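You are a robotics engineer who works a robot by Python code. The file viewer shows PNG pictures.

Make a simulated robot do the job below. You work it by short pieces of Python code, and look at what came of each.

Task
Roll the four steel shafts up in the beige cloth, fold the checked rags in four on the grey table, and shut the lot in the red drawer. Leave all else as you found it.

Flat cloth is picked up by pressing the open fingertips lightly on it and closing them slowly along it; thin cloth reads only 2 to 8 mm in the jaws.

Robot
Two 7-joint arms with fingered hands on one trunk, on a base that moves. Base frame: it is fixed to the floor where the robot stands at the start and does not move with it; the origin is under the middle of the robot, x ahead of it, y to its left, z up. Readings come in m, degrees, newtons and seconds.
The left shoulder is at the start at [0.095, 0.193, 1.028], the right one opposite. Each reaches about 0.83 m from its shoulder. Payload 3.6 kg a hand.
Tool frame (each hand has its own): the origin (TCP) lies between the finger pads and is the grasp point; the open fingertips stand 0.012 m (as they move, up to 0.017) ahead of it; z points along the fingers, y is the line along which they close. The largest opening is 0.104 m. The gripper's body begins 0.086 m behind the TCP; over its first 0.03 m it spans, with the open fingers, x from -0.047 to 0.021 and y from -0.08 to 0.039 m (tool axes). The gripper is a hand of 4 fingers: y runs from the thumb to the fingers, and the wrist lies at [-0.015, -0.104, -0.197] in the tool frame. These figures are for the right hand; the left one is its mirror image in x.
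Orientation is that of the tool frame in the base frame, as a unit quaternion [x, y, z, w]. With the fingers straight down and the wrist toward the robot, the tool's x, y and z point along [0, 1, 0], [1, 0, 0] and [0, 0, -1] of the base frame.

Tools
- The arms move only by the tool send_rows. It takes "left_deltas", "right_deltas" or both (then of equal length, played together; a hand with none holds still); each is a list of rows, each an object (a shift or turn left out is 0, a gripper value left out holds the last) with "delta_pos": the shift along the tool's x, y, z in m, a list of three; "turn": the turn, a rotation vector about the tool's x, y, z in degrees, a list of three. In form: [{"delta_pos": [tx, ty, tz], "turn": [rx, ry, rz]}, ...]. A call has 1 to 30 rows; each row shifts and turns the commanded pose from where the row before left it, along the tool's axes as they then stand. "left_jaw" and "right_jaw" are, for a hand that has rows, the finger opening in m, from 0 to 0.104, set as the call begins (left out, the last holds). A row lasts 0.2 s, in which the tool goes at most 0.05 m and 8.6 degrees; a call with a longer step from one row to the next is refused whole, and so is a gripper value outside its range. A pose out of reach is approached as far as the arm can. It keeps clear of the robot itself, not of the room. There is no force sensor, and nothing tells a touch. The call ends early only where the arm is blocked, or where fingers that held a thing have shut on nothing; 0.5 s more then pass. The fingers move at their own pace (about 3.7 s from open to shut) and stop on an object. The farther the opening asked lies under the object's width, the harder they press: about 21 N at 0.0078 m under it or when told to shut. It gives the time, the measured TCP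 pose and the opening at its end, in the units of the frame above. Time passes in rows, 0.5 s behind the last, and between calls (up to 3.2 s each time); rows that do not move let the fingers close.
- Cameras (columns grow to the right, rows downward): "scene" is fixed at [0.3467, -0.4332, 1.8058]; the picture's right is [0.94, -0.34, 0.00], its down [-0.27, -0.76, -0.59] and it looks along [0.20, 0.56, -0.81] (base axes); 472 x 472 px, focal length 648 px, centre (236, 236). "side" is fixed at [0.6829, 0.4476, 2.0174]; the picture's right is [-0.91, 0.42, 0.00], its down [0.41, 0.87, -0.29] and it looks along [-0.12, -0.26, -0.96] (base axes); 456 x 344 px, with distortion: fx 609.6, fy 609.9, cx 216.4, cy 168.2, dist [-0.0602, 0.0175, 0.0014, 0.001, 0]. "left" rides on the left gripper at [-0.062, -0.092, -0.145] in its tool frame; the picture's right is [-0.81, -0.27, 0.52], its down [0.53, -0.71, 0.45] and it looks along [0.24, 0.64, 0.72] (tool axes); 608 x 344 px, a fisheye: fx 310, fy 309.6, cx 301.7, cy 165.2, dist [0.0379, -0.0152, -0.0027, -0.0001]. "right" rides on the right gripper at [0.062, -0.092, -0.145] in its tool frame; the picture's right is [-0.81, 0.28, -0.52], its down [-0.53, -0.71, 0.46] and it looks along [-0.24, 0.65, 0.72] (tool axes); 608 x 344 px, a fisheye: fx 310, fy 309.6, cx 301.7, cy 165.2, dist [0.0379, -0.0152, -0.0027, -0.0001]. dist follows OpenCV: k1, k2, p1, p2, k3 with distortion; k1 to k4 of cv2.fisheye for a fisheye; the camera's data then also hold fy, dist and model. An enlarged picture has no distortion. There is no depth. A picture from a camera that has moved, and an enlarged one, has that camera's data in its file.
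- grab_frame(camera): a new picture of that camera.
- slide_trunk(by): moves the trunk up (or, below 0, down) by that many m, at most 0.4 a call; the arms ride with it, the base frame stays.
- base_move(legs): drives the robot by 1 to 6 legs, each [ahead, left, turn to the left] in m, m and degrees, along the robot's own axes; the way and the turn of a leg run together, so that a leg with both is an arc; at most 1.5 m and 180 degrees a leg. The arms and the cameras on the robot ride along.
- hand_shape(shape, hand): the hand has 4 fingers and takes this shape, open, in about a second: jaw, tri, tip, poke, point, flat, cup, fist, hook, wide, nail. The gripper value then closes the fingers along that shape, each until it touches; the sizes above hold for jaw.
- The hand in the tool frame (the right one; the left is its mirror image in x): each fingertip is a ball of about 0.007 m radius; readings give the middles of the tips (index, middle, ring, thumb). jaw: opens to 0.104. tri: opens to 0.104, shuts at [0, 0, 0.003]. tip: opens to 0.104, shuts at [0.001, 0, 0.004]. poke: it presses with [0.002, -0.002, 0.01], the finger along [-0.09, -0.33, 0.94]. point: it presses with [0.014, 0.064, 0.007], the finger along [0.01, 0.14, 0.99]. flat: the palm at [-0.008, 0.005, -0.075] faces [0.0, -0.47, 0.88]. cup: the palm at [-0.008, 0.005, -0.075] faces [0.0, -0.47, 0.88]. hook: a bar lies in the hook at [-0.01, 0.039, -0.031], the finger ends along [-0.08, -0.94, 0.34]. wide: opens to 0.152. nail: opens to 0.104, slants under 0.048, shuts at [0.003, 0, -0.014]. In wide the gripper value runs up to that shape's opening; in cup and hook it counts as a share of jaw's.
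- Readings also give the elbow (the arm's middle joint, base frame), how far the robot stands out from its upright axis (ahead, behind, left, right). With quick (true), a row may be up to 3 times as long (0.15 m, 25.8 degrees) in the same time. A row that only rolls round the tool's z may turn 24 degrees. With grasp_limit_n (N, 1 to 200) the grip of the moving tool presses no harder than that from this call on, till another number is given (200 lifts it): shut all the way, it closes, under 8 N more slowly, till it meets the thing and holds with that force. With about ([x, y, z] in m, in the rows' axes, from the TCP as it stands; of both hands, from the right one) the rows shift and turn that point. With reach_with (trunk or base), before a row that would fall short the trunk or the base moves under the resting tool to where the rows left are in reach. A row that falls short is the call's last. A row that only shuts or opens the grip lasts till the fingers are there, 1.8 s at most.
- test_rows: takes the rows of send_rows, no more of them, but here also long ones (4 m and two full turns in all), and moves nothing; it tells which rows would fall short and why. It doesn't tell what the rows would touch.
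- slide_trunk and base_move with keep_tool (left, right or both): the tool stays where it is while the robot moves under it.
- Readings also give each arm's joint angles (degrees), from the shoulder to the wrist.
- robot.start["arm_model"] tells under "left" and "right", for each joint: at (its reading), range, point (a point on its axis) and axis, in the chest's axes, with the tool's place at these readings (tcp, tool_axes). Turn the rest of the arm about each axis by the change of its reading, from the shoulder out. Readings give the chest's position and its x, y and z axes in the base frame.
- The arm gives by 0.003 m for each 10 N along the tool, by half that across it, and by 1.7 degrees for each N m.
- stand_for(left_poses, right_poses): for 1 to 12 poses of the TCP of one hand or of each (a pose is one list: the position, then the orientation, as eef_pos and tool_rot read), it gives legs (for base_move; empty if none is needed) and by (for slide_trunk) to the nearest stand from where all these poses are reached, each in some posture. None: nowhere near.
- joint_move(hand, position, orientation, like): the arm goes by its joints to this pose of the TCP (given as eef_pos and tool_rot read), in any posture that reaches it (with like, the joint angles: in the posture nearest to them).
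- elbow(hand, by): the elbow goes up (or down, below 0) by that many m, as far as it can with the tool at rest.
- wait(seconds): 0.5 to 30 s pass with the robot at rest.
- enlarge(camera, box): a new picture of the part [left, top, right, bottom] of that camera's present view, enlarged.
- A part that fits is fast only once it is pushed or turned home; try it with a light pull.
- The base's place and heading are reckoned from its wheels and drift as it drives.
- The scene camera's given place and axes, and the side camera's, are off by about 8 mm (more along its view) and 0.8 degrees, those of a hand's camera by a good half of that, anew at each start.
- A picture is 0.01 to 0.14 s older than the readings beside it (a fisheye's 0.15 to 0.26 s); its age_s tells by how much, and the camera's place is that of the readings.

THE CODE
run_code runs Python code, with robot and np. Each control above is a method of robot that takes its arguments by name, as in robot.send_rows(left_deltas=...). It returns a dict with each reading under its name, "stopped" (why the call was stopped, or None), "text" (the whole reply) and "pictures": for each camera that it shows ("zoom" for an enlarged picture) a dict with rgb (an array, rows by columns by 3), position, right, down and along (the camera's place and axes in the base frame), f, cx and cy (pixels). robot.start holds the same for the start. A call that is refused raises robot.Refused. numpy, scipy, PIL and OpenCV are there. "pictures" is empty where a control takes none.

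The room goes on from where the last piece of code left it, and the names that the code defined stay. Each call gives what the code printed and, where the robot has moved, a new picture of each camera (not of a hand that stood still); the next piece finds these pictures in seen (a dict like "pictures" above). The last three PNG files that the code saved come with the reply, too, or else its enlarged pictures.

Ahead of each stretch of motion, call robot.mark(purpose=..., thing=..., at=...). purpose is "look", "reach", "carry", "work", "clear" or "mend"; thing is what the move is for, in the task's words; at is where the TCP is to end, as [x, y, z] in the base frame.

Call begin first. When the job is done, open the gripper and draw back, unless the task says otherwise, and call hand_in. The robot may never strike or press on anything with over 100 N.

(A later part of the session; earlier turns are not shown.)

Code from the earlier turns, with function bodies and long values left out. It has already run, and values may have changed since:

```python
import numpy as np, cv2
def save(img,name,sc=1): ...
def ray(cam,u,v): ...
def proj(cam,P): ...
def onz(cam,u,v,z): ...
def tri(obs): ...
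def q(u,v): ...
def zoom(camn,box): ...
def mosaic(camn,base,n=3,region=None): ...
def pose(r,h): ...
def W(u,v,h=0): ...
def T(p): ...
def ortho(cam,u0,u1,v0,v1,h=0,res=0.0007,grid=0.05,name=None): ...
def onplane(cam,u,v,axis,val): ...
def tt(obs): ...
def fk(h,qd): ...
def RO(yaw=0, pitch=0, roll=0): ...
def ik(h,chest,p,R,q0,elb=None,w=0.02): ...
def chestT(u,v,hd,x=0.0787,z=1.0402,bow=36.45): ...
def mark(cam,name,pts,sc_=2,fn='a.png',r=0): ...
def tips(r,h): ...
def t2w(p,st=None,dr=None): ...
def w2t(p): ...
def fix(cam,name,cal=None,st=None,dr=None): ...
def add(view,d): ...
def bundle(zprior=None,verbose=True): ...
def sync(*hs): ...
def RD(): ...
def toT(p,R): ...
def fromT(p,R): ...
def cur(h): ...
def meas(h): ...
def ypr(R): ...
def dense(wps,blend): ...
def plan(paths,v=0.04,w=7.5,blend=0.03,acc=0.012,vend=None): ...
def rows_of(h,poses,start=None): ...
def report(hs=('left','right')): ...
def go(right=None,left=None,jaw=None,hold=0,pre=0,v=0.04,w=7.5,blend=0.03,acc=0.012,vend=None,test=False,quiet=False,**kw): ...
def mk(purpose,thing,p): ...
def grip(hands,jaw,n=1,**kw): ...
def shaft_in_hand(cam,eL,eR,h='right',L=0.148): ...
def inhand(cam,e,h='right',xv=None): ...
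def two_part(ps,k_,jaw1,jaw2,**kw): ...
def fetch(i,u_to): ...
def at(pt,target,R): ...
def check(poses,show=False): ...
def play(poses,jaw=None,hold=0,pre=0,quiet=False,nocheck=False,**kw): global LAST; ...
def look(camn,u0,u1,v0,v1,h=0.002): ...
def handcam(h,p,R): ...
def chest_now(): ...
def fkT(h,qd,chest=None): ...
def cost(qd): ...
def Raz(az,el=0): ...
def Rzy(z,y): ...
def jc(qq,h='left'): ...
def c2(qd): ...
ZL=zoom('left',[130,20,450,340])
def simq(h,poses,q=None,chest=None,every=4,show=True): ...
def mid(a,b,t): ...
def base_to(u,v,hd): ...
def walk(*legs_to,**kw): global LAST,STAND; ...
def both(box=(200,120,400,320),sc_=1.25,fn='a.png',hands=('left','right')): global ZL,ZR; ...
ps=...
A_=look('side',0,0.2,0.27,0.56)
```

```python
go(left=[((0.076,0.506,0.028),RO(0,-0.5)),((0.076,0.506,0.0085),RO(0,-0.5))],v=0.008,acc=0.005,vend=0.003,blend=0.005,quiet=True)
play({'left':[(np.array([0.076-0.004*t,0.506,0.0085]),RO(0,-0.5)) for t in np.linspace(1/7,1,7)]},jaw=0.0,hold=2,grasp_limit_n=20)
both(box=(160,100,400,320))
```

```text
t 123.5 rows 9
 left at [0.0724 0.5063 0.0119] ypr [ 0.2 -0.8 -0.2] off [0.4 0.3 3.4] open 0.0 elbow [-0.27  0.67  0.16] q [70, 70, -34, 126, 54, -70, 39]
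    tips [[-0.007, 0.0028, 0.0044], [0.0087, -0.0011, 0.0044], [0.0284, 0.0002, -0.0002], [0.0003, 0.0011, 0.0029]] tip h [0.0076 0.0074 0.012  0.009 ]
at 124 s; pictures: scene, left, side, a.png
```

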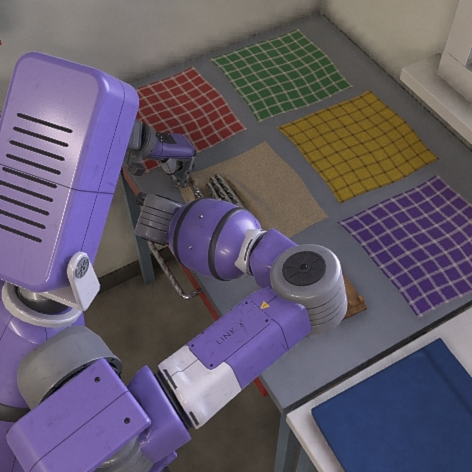

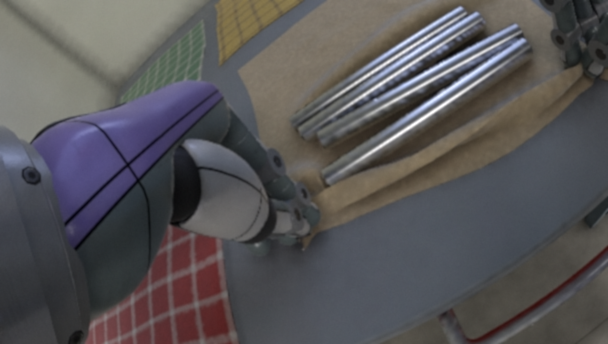

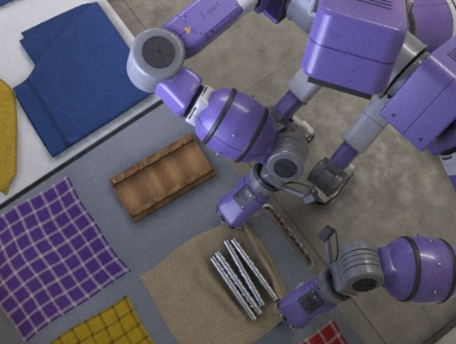

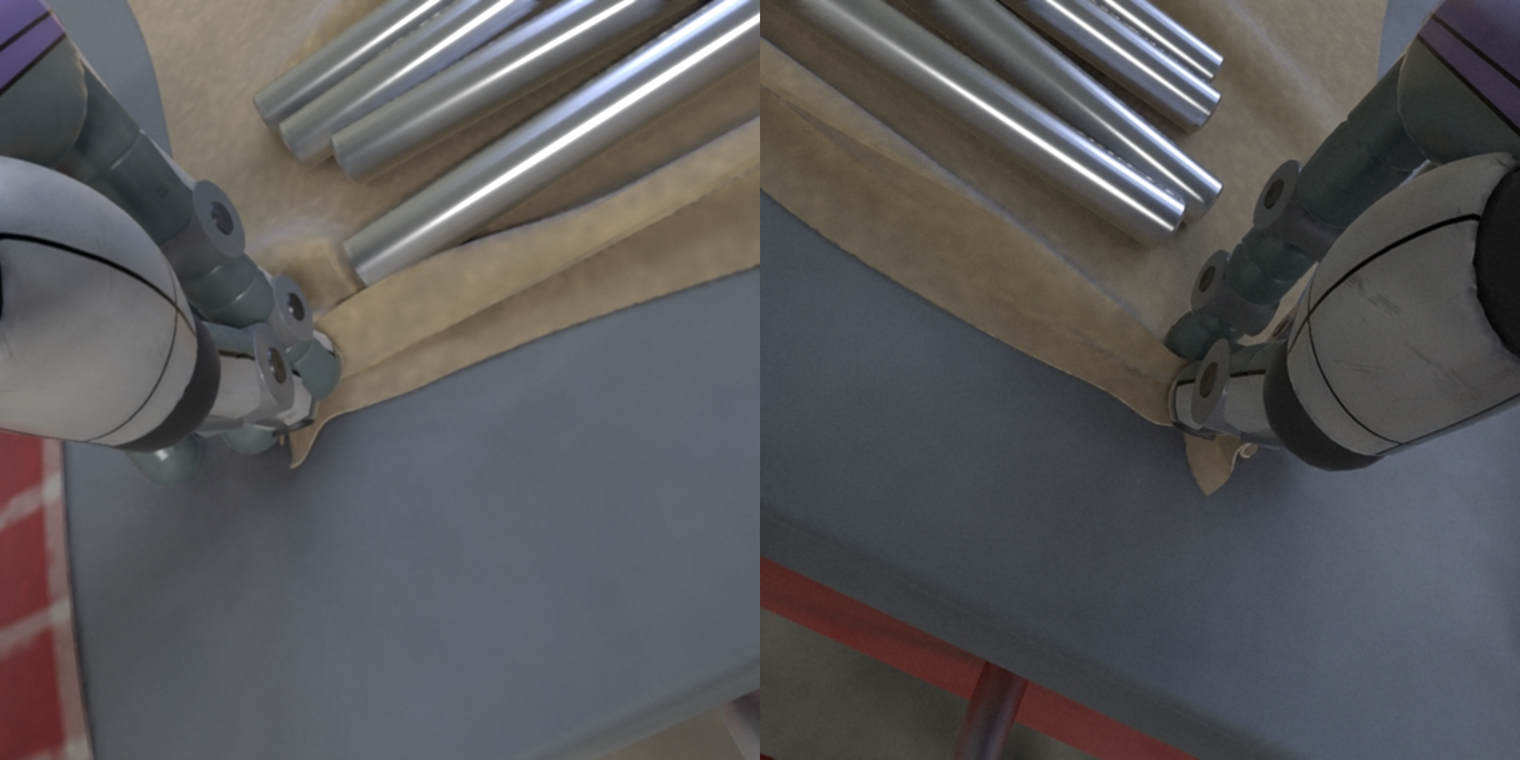

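```python
mk('work','beige cloth',(0.07,0.309,0.035))
go(right=[((0.062,0.309,0.030),RO(0,0))],left=[((0.072,0.506,0.027),RO(0,0))],v=0.008,acc=0.004)
both(box=(160,100,400,320))
```

```text
t 124.9 rows 5
 right at [0.0617 0.3094 0.0304] ypr [ 0.2 -0.3 -0. ] off [-0.3  0.4  0.4] open 0.0 elbow [0.05 0.03 0.29] q [135, 8, -101, 115, -120, 94, -62]
    tips [[0.0072, 0.0062, 0.0048], [-0.0134, -0.0013, 0.0037], [-0.0274, 0.0002, -0.0006], [-0.0001, -0.0049, 0.0026]] tip h [0.0256 0.0267 0.031  0.0278]
 left at [0.0716 0.5057 0.0272] ypr [ 0.2 -0.   0.2] off [-0.4 -0.3  0.2] open 0.0 elbow [-0.27  0.67  0.16] q [73, 70, -33, 127, 57, -74, 38]
    tips [[-0.007, 0.0028, 0.0044], [0.009, 0.0011, 0.0047], [0.0284, 0.0002, -0.0002], [0.0003, 0.0011, 0.0029]] tip h [0.0228 0.0225 0.0275 0.0243]
at 125 s; pictures: scene, right, left, side, a.png
```

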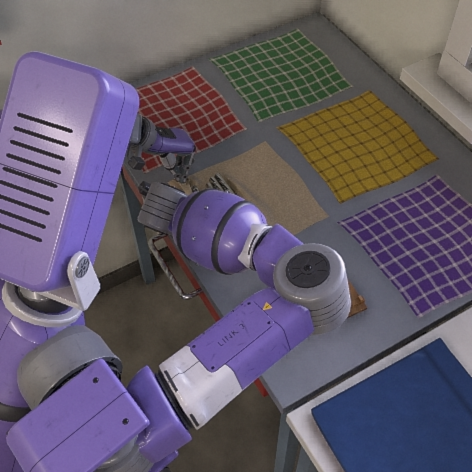

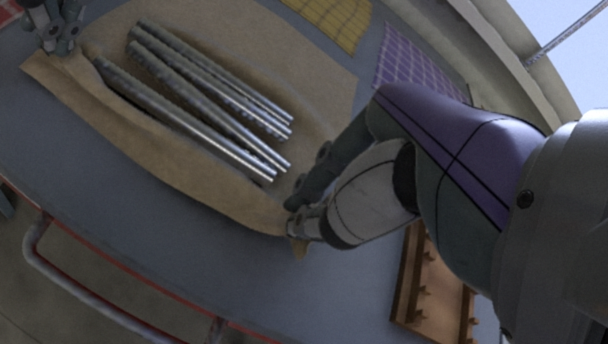

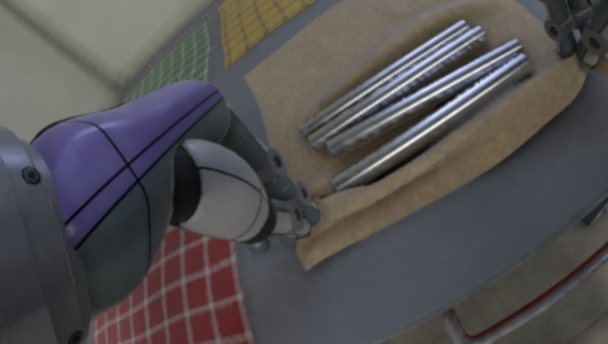

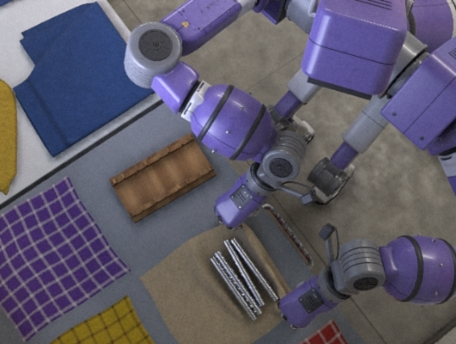

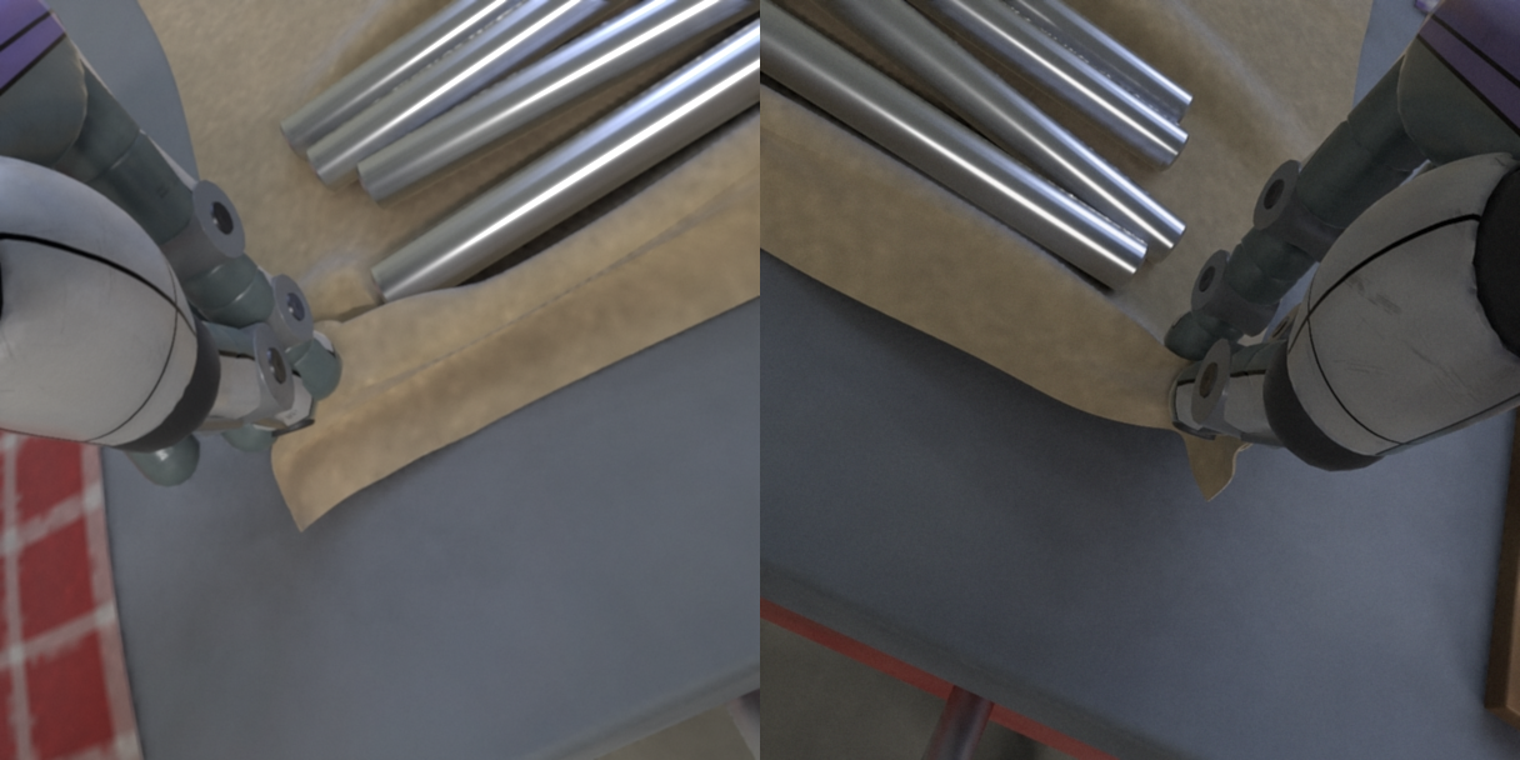

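```python
Z1=zoom('right',[0,10,130,140]); Z2_=zoom('left',[235,150,365,280])
save(np.hstack([Z1['rgb'],Z2_['rgb']]),'a.png',1.25)
i1=ortho(fix(zoom('left',[200,60,460,320]),'left'),0.0,0.2,0.40,0.56,0.002,res=0.0003,grid=0.02)
i2=ortho(fix(Z1,'right'),0.0,0.2,0.40,0.56,0.002,res=0.0003,grid=0.02)
save(np.hstack([i1,i2]),'b.png')
```

```text
at 125 s; pictures: a.png, b.png
```

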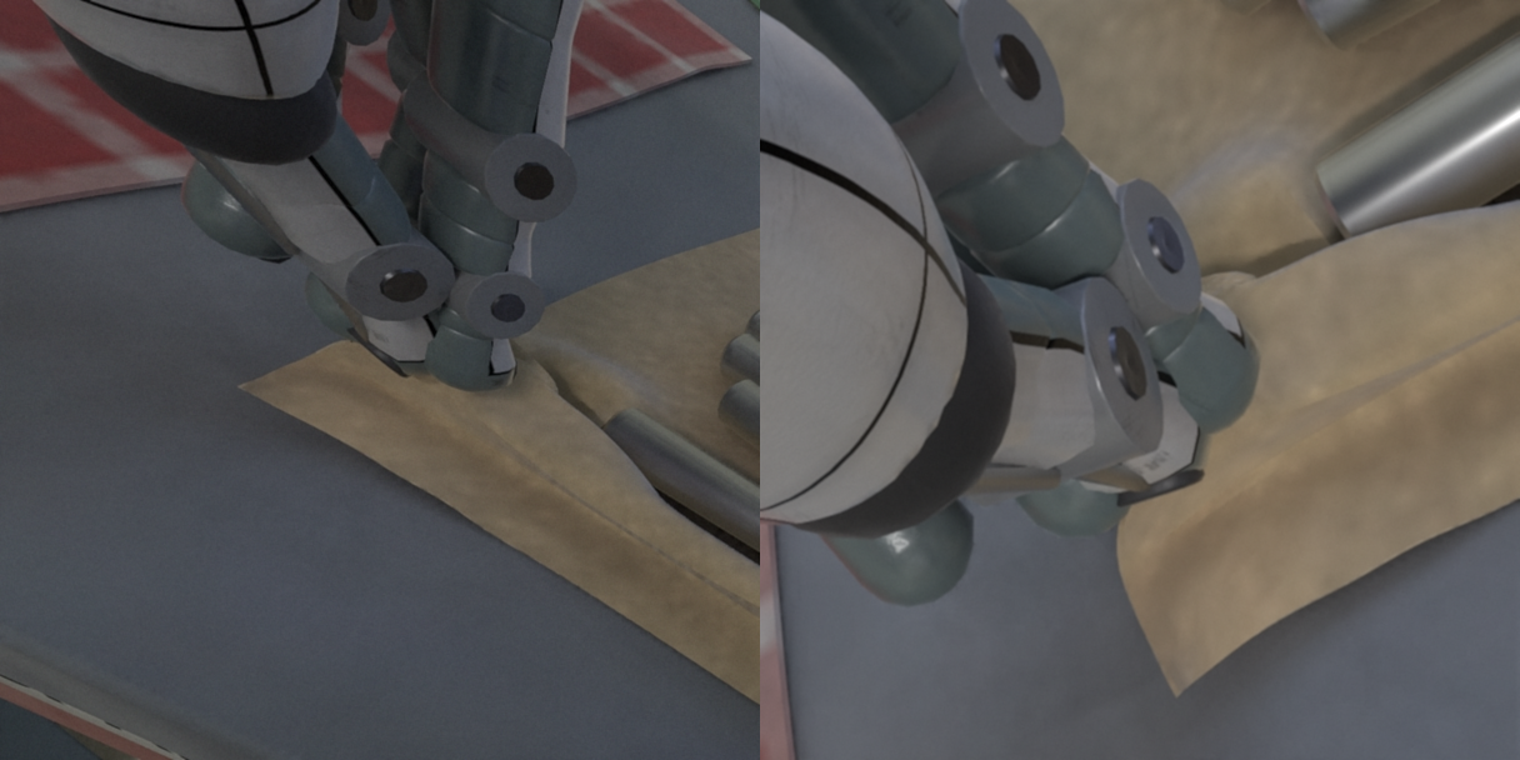

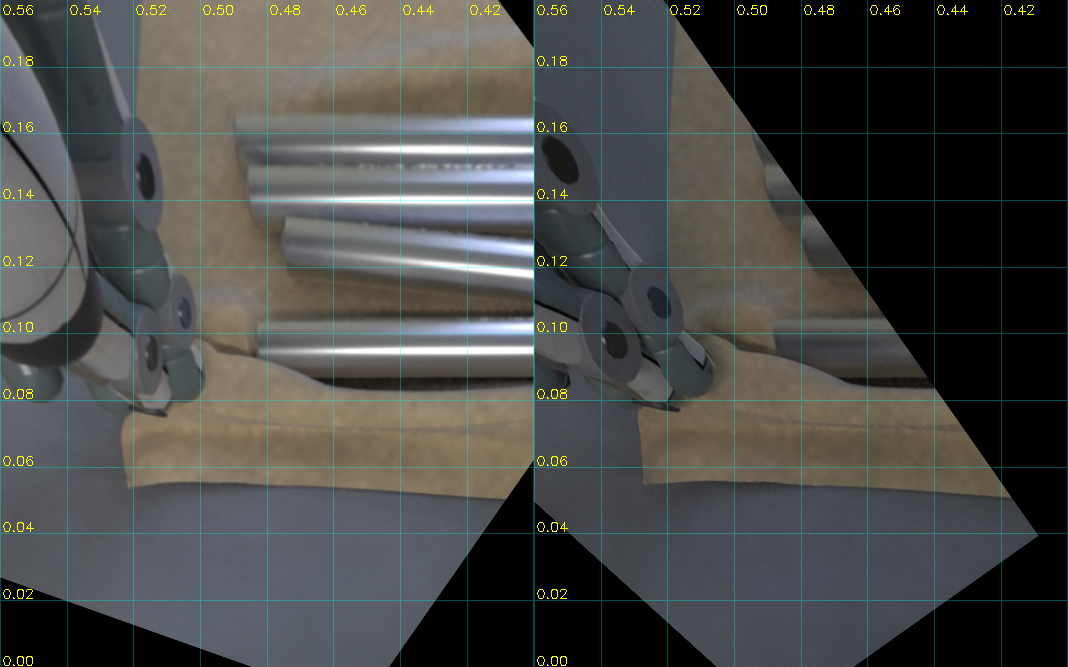

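```python
mk('mend','beige cloth',(0.055,0.505,0.010))
TB=np.array([0,-0.0275,0.003]); Rb=RO(0,-12)
go(left=[at(TB,(0.056,0.504,0.028),RO(0,-8)),at(TB,(0.0615,0.503,0.022),Rb),at(TB,(0.0615,0.503,0.0065),Rb)],jaw=0.04,v=0.007,acc=0.004,w=4,blend=0.004,quiet=True)
go(left=[at(TB,(0.030,0.508,0.0065),Rb)],v=0.007,acc=0.004)
both(box=(160,100,400,320))
Z1=zoom('right',[0,10,130,140]); save(Z1['rgb'],'b.png',1.25)
```

```text
t 128.7 rows 7
 left at [0.0565 0.5079 0.0181] ypr [  0.1 -12.1  -0.1] off [ 0.3 -0.1  2.9] open 0.04 elbow [-0.32  0.68  0.21] q [58, 84, -32, 135, 41, -52, 54]
    tips [[-0.0064, 0.0269, 0.0046], [0.0103, 0.0264, 0.0043], [0.0272, 0.0285, 0.0], [-0.0006, -0.0282, 0.0026]] tip h [0.0192 0.0194 0.024  0.0097]
at 129 s; pictures: scene, left, side, a.png, b.png
```

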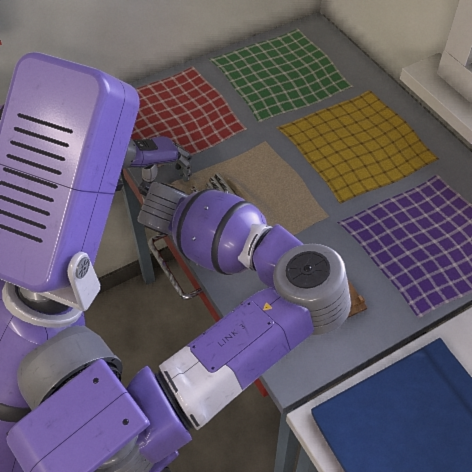

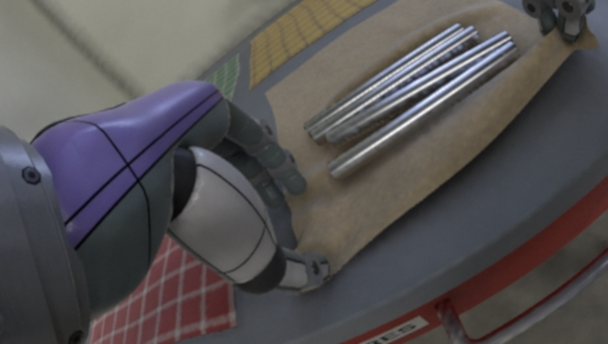

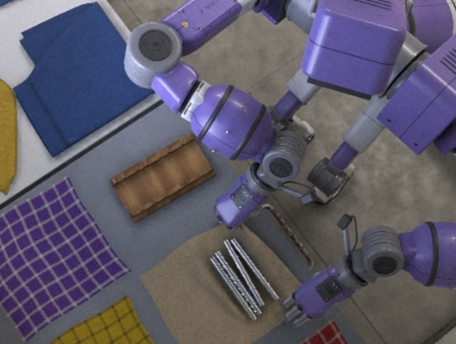

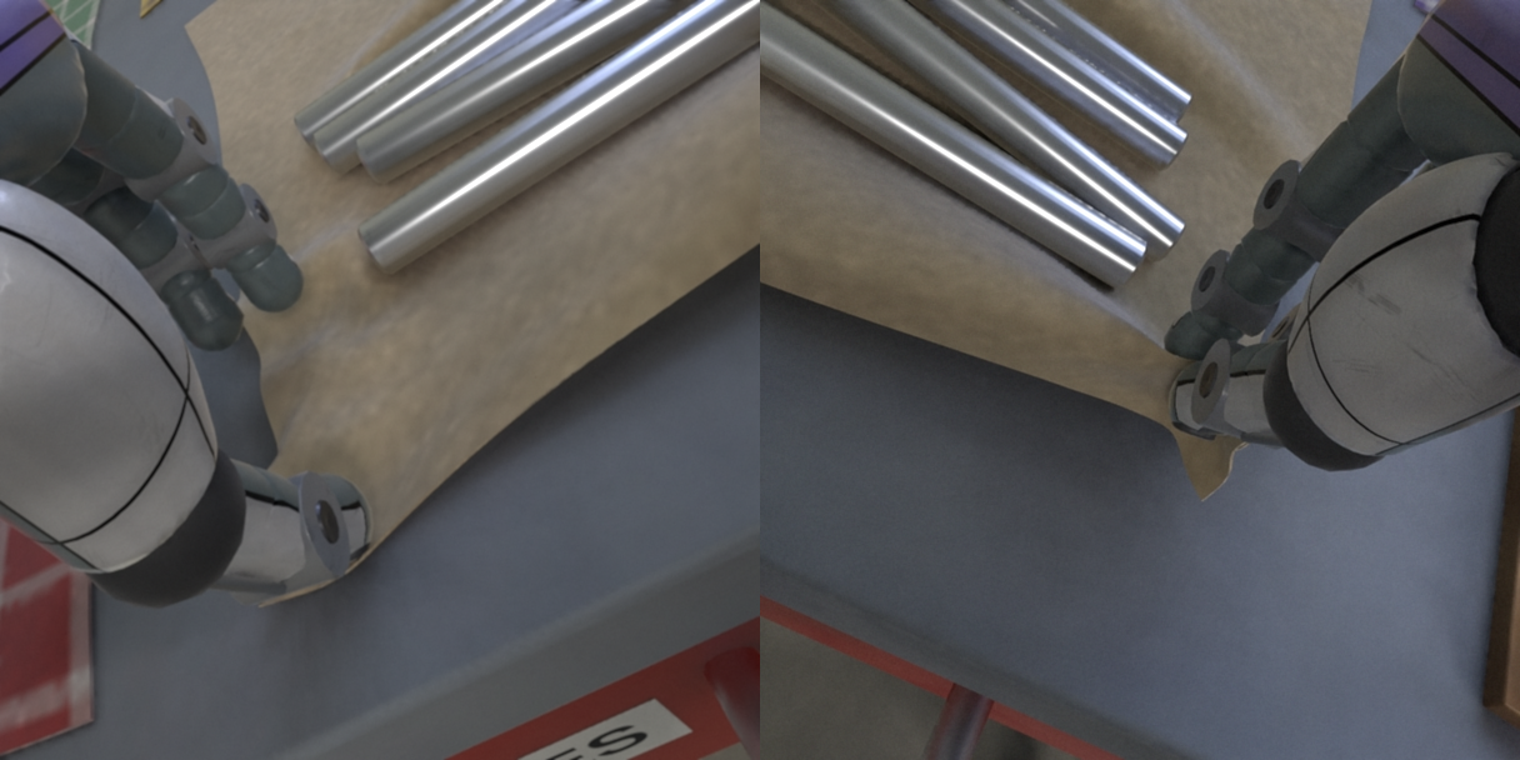

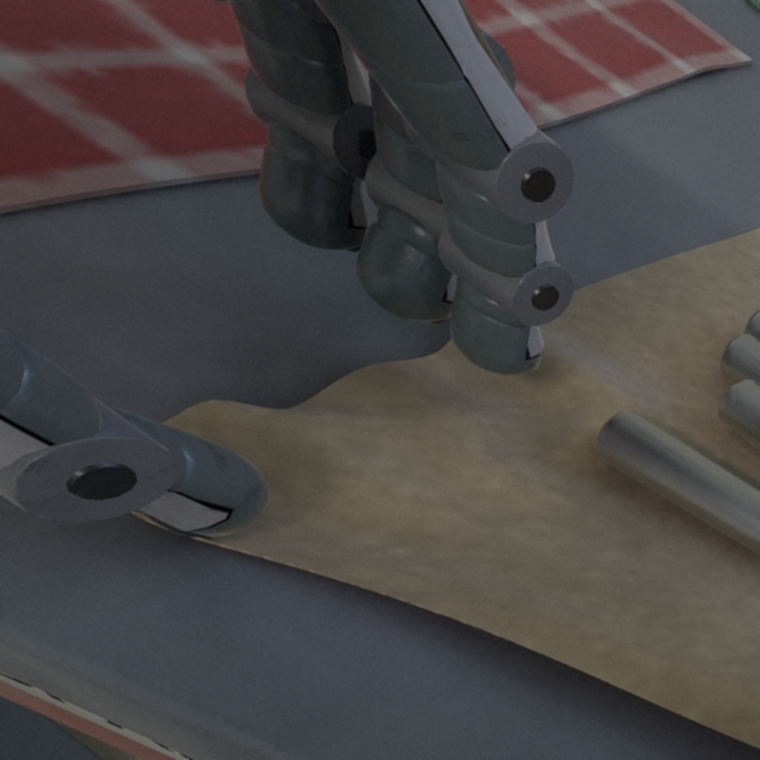

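```python
Rp=RO(-11,0.7)
go(left=[at(TB,(0.030,0.507,0.0065),RO(-11,-6)),at(TB,(0.030,0.507,0.0048),Rp)],v=0.007,acc=0.004,w=4,blend=0.004)
grip(['left'],0.0,n=1,grasp_limit_n=20)
both(box=(160,100,400,320))
Z1=zoom('right',[0,10,130,140]); save(Z1['rgb'],'b.png',1.25)
```

```text
t 130.4 rows 7
 left at [0.0582 0.501  0.0121] ypr [-10.8   0.2  -0. ] off [ 1.1 -0.8  4.6] open 0.0393 elbow [-0.29  0.68  0.17] q [69, 74, -33, 126, 64, -64, 27]
    tips [[-0.0064, 0.0269, 0.0046], [0.0103, 0.0264, 0.0043], [0.0272, 0.0285, 0.0], [0.0, -0.0289, 0.003]] tip h [0.0074 0.0077 0.012  0.0092]
t 132.8 rows 1
 left at [0.0585 0.5018 0.0121] ypr [-11.3   0.    0.3] off [1.5 0.1 4.6] open 0.0 elbow [-0.29  0.68  0.17] q [69, 74, -33, 126, 64, -64, 26]
    tips [[-0.0072, 0.0135, 0.0041], [0.0111, 0.0036, 0.004], [0.0273, 0.0028, -0.0005], [-0.0027, -0.0029, 0.0012]] tip h [0.008  0.0082 0.0128 0.0109]
at 133 s; pictures: scene, left, side, a.png, b.png
```

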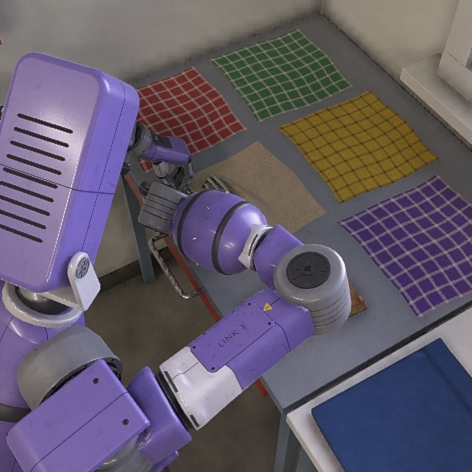

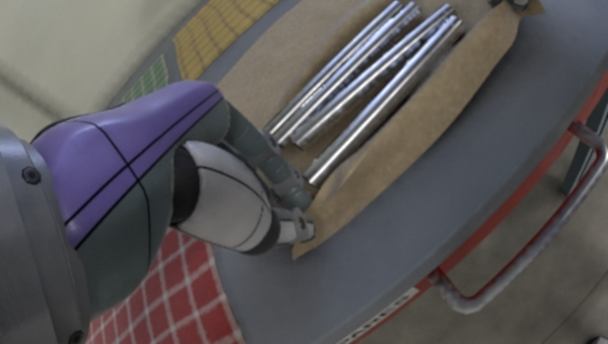

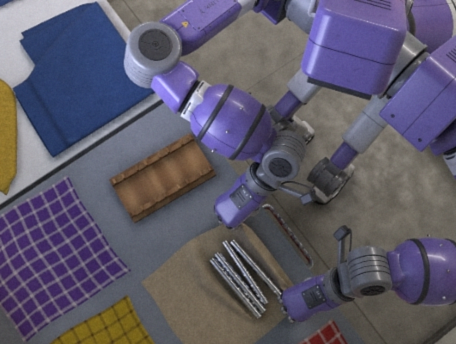

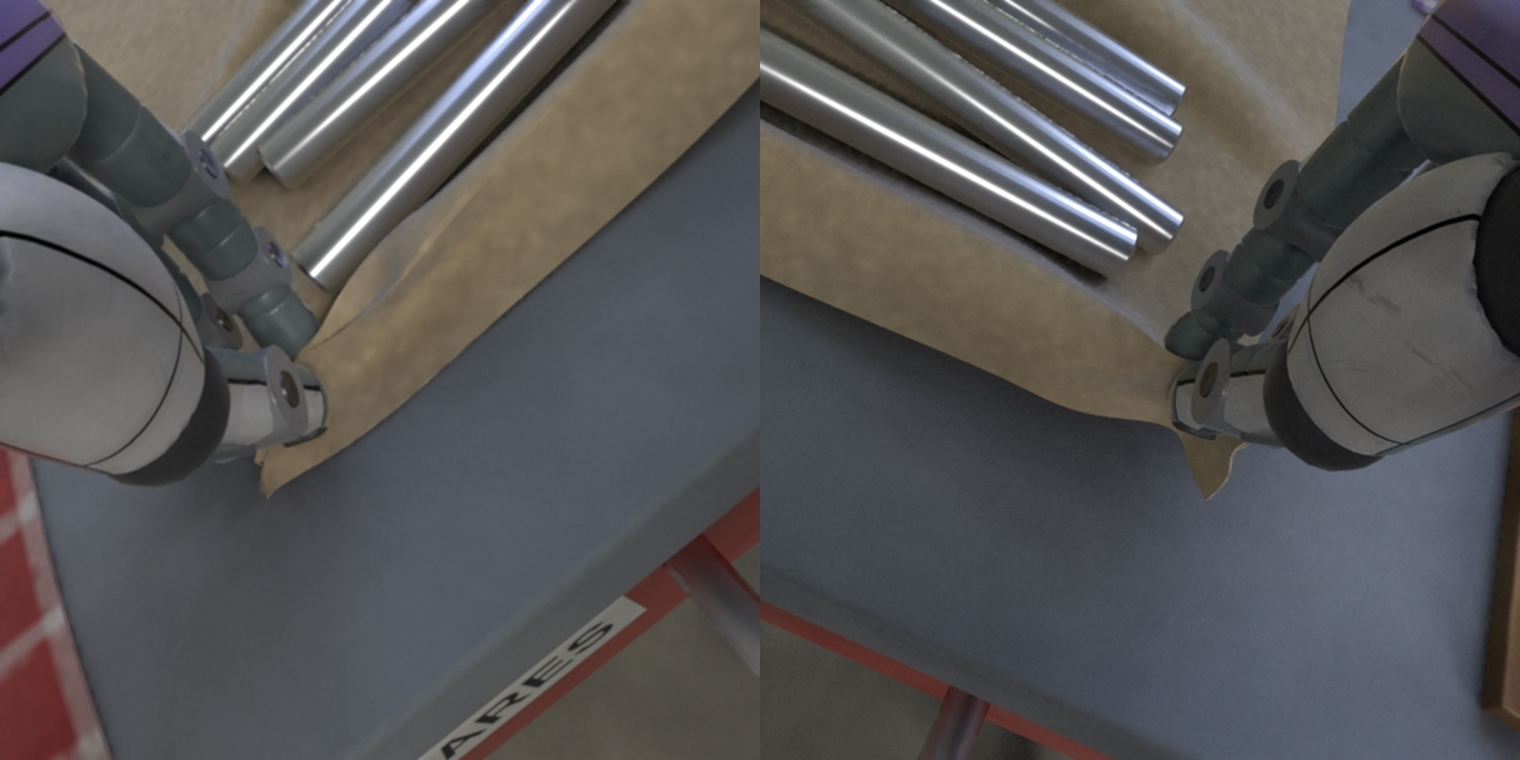

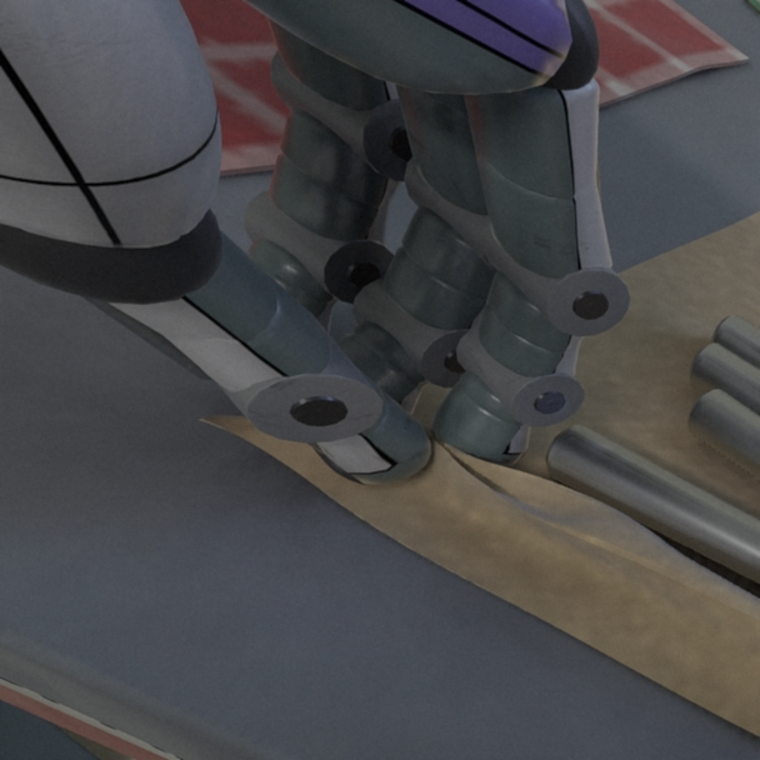

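```python
mk('work','beige cloth',(0.06,0.503,0.03))
go(left=[((0.058,0.503,0.028),RO(-6,0))],v=0.008,acc=0.004)
both(box=(130,60,400,330))
A_=look('side',0,0.33,0.25,0.56); ortho(A_,-0.02,0.34,0.24,0.58,0.006,res=0.0005,name='b.png');
```

```text
t 134.3 rows 5
 left at [0.0582 0.5026 0.0286] ypr [-6.   0.2 -0.1] off [ 0.2 -0.4  0.6] open 0.0 elbow [-0.28  0.68  0.18] q [71, 74, -32, 128, 62, -69, 33]
    tips [[-0.0072, 0.0135, 0.0041], [0.0111, 0.0036, 0.004], [0.0273, 0.0028, -0.0005], [-0.002, -0.0005, 0.0025]] tip h [0.0245 0.0246 0.0291 0.0261]
at 134 s; pictures: scene, left, side, a.png, b.png
```

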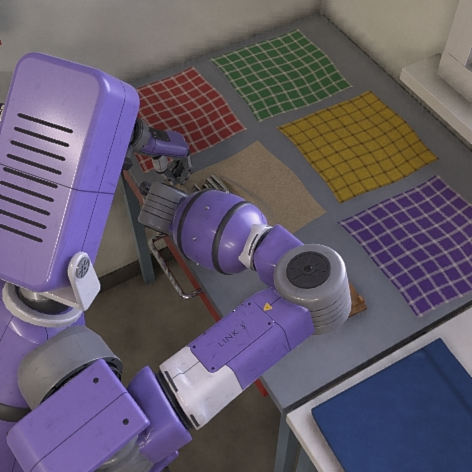

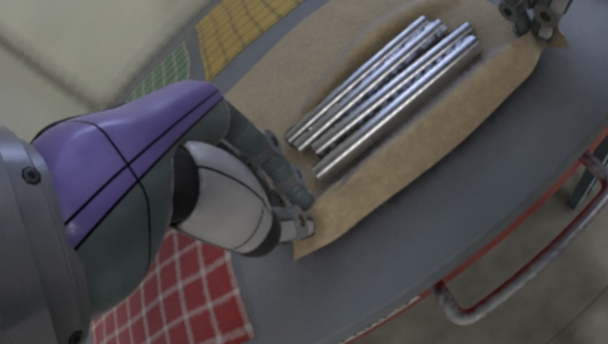

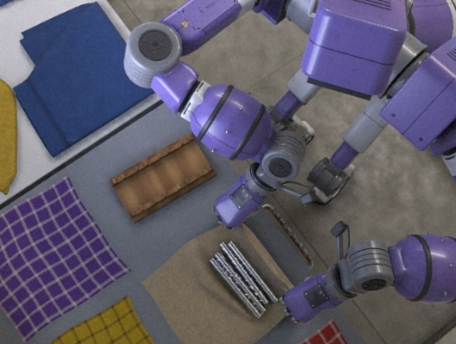

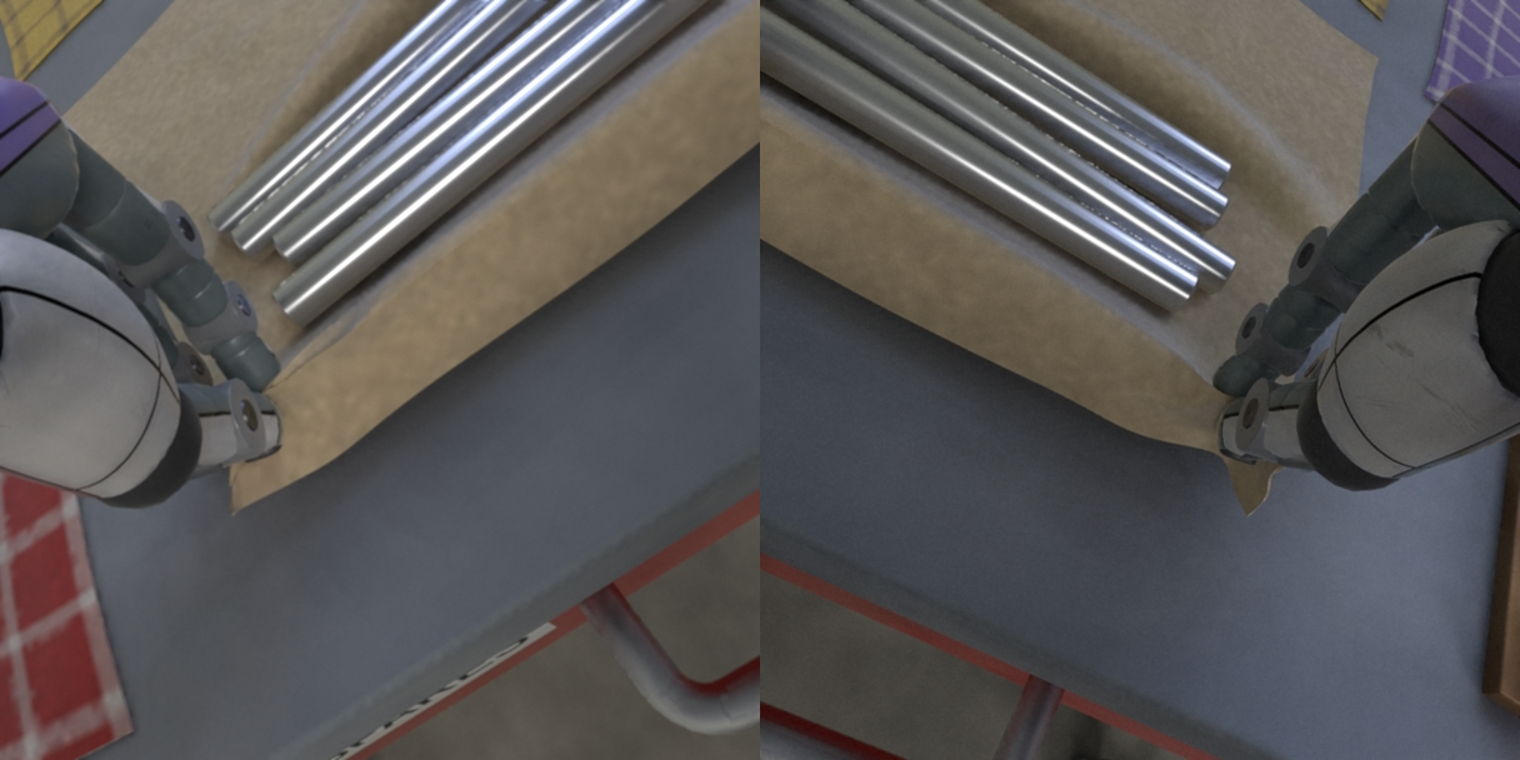

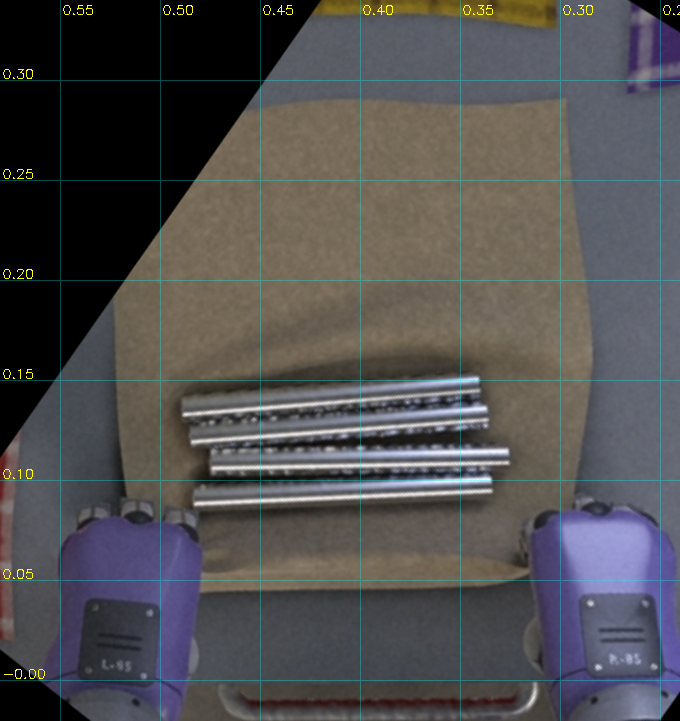

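```python
mk('work','beige cloth',(0.16,0.309,0.032))
arc=[(0.070,0.044,4),(0.092,0.052,10),(0.125,0.048,18),(0.150,0.038,23),(0.160,0.033,25)]
go(right=[((u+0.002,0.309,h),RO(0,p_)) for u,h,p_ in arc],left=[((u-0.002,0.504,h),RO(-6*(1-p_/25),p_)) for u,h,p_ in arc],v=0.008,acc=0.004,w=4,blend=0.02)
both(box=(100,40,400,340))
A_=look('side',0,0.33,0.25,0.56); ortho(A_,-0.02,0.34,0.24,0.58,0.006,res=0.0005,name='b.png');
```

```text
t 138.0 rows 16
 right at [0.1622 0.3092 0.0336] ypr [-0.  24.8 -0.1] off [0.2 0.2 0.6] open 0.0 elbow [0.06 0.02 0.26] q [130, 9, -93, 76, -98, 86, -103]
    tips [[0.0072, 0.0062, 0.0048], [-0.0134, -0.0013, 0.0037], [-0.0274, 0.0002, -0.0006], [-0.0001, -0.005, 0.0031]] tip h [0.0266 0.0308 0.0341 0.0329]
 left at [0.1573 0.5042 0.0331] ypr [ 0.  24.7  0.1] off [-0.7  0.2  0.1] open 0.0 elbow [-0.11  0.59  0.16] q [101, 41, -46, 84, 61, -101, 20]
    tips [[-0.0072, 0.0135, 0.0041], [0.0095, 0.0016, 0.0036], [0.0273, 0.0028, -0.0005], [-0.002, -0.0005, 0.0025]] tip h [0.0237 0.0292 0.0324 0.031 ]
at 140 s; pictures: scene, right, left, side, a.png, b.png
```

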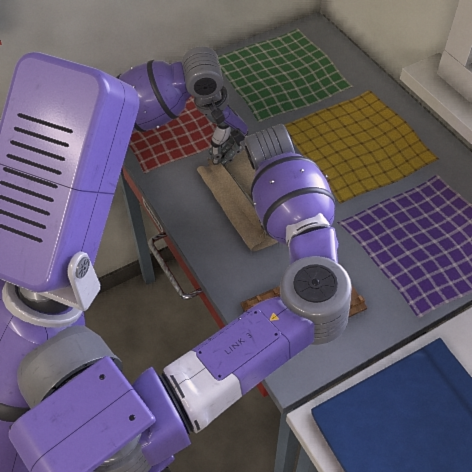

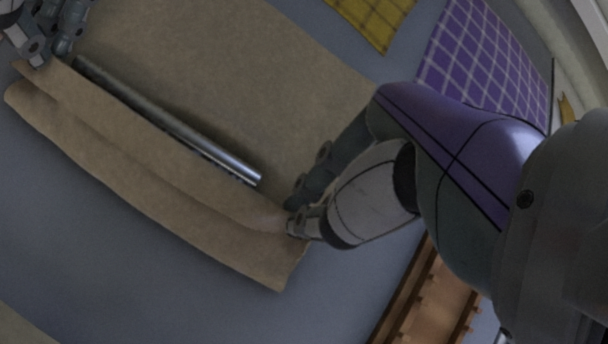

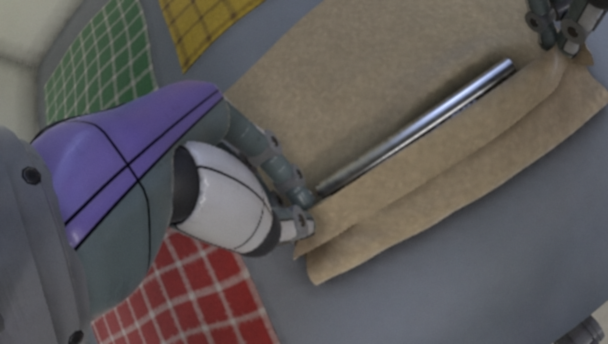

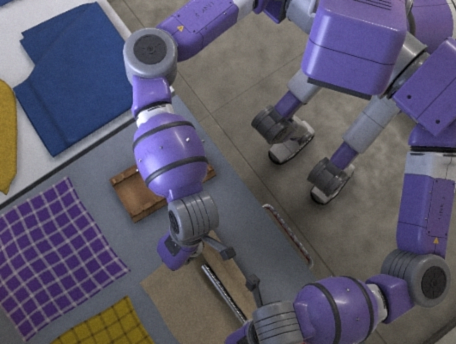

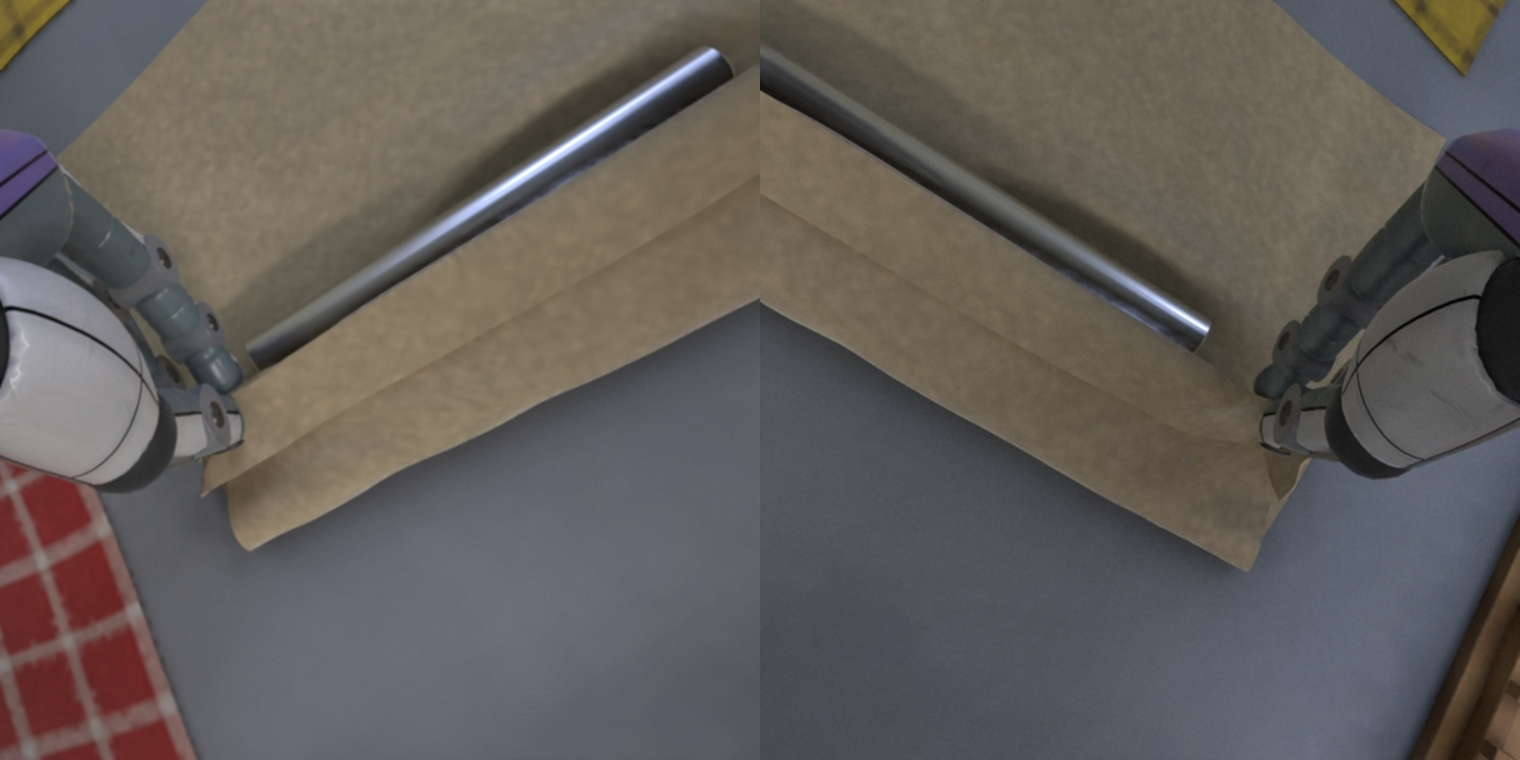

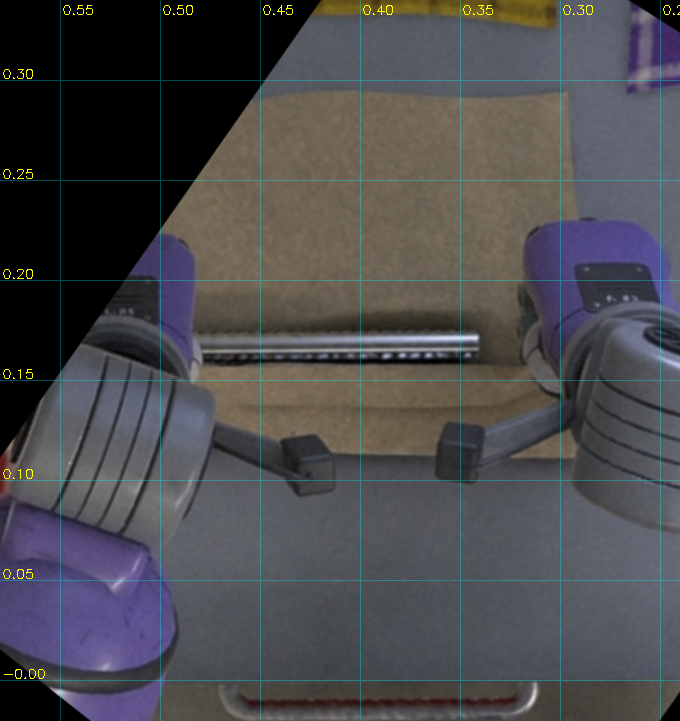

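```python
mk('clear','beige cloth',(0.166,0.309,0.032))
play({'right':[(np.array([0.162+0.004*t,0.309,0.033]),RO(0,25-8*t)) for t in np.linspace(1/7,1,7)]},jaw=0.04,hold=1)
both(box=(100,40,400,340))
```

```text
t 142.7 rows 8
 right at [0.1658 0.3091 0.0335] ypr [ 0.2 17.   0.3] off [-0.2  0.1  0.5] open 0.0385 elbow [0.06 0.01 0.27] q [131, 10, -95, 84, -105, 84, -97]
    tips [[0.0065, 0.0273, 0.0039], [-0.011, 0.0266, 0.0043], [-0.0266, 0.028, 0.0002], [0.0, -0.028, 0.0026]] tip h [0.0218 0.0215 0.025  0.0392]
at 143 s; pictures: scene, right, side, a.png
```

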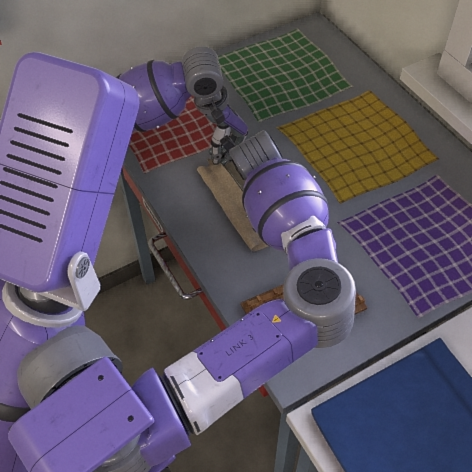

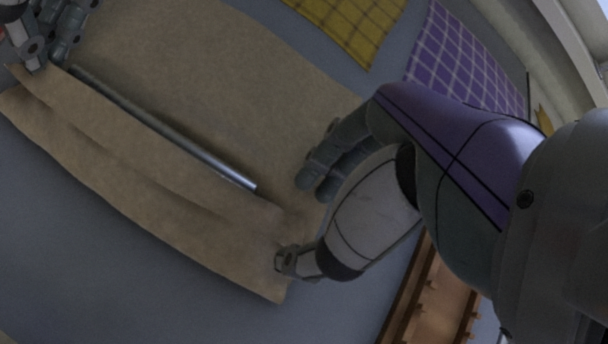

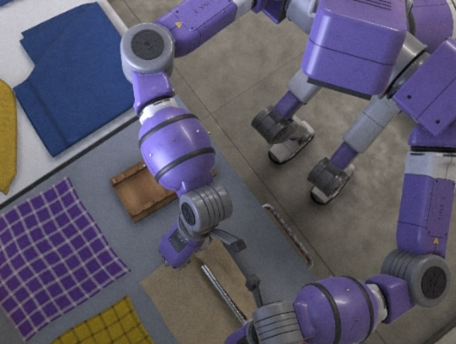

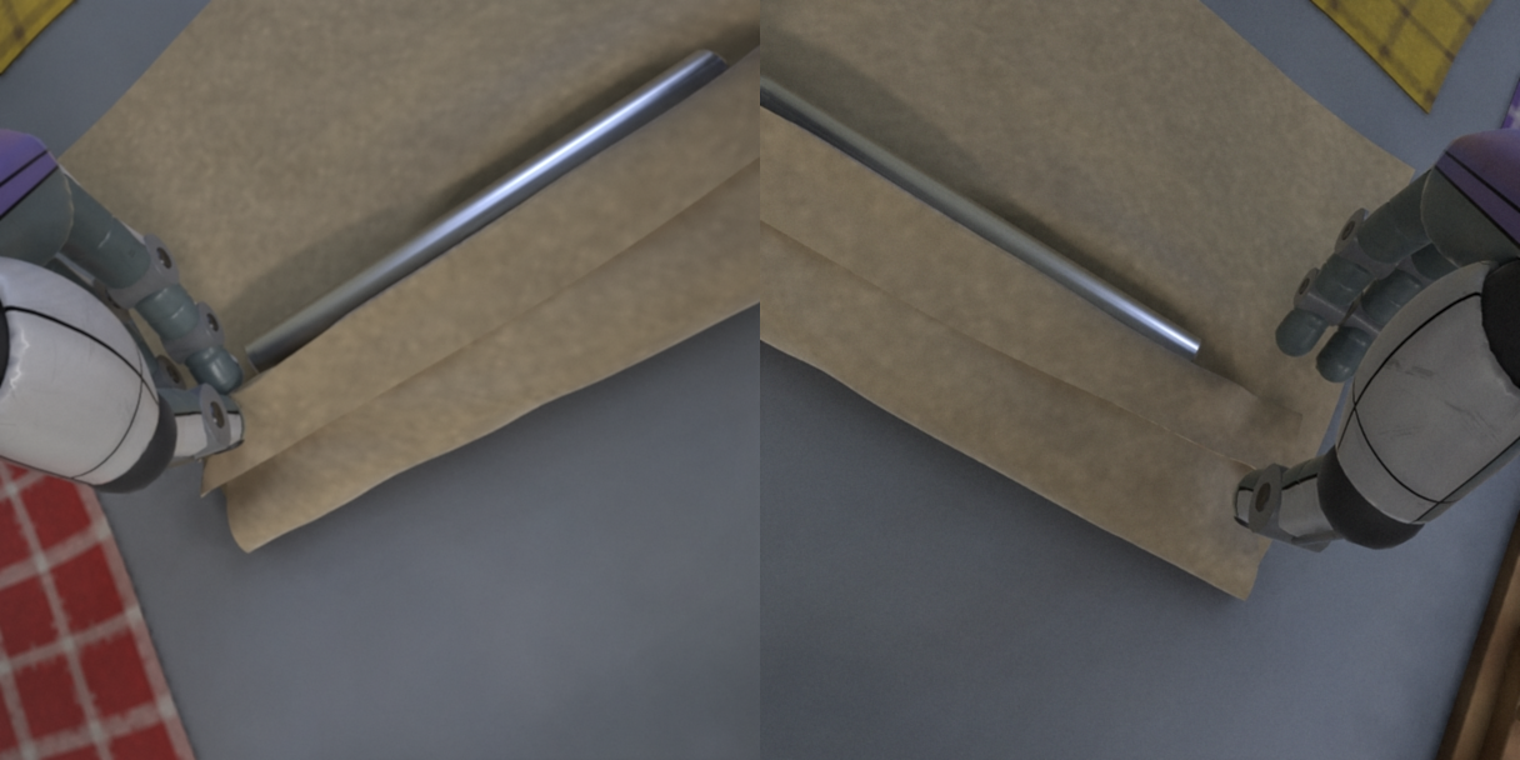

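```python
play({'left':[(np.array([0.158+0.004*t,0.504,0.033]),RO(0,25-8*t)) for t in np.linspace(1/7,1,7)]},jaw=0.04,hold=2)
both(box=(100,40,400,340))
z=zoom('scene',[185,140,305,260]); save(z['rgb'],'b.png',2)
```

```text
t 149.2 rows 9
 left at [0.1614 0.5041 0.0335] ypr [-0.2 17.1 -0.1] off [-0.6  0.1  0.5] open 0.0385 elbow [-0.13  0.61  0.15] q [97, 44, -44, 91, 60, -95, 22]
    tips [[-0.0061, 0.0274, 0.004], [0.0103, 0.0272, 0.0035], [0.0269, 0.0282, 0.0006], [0.0002, -0.0282, 0.0032]] tip h [0.0216 0.0222 0.0246 0.0387]
at 149 s; pictures: scene, left, side, a.png, b.png
```

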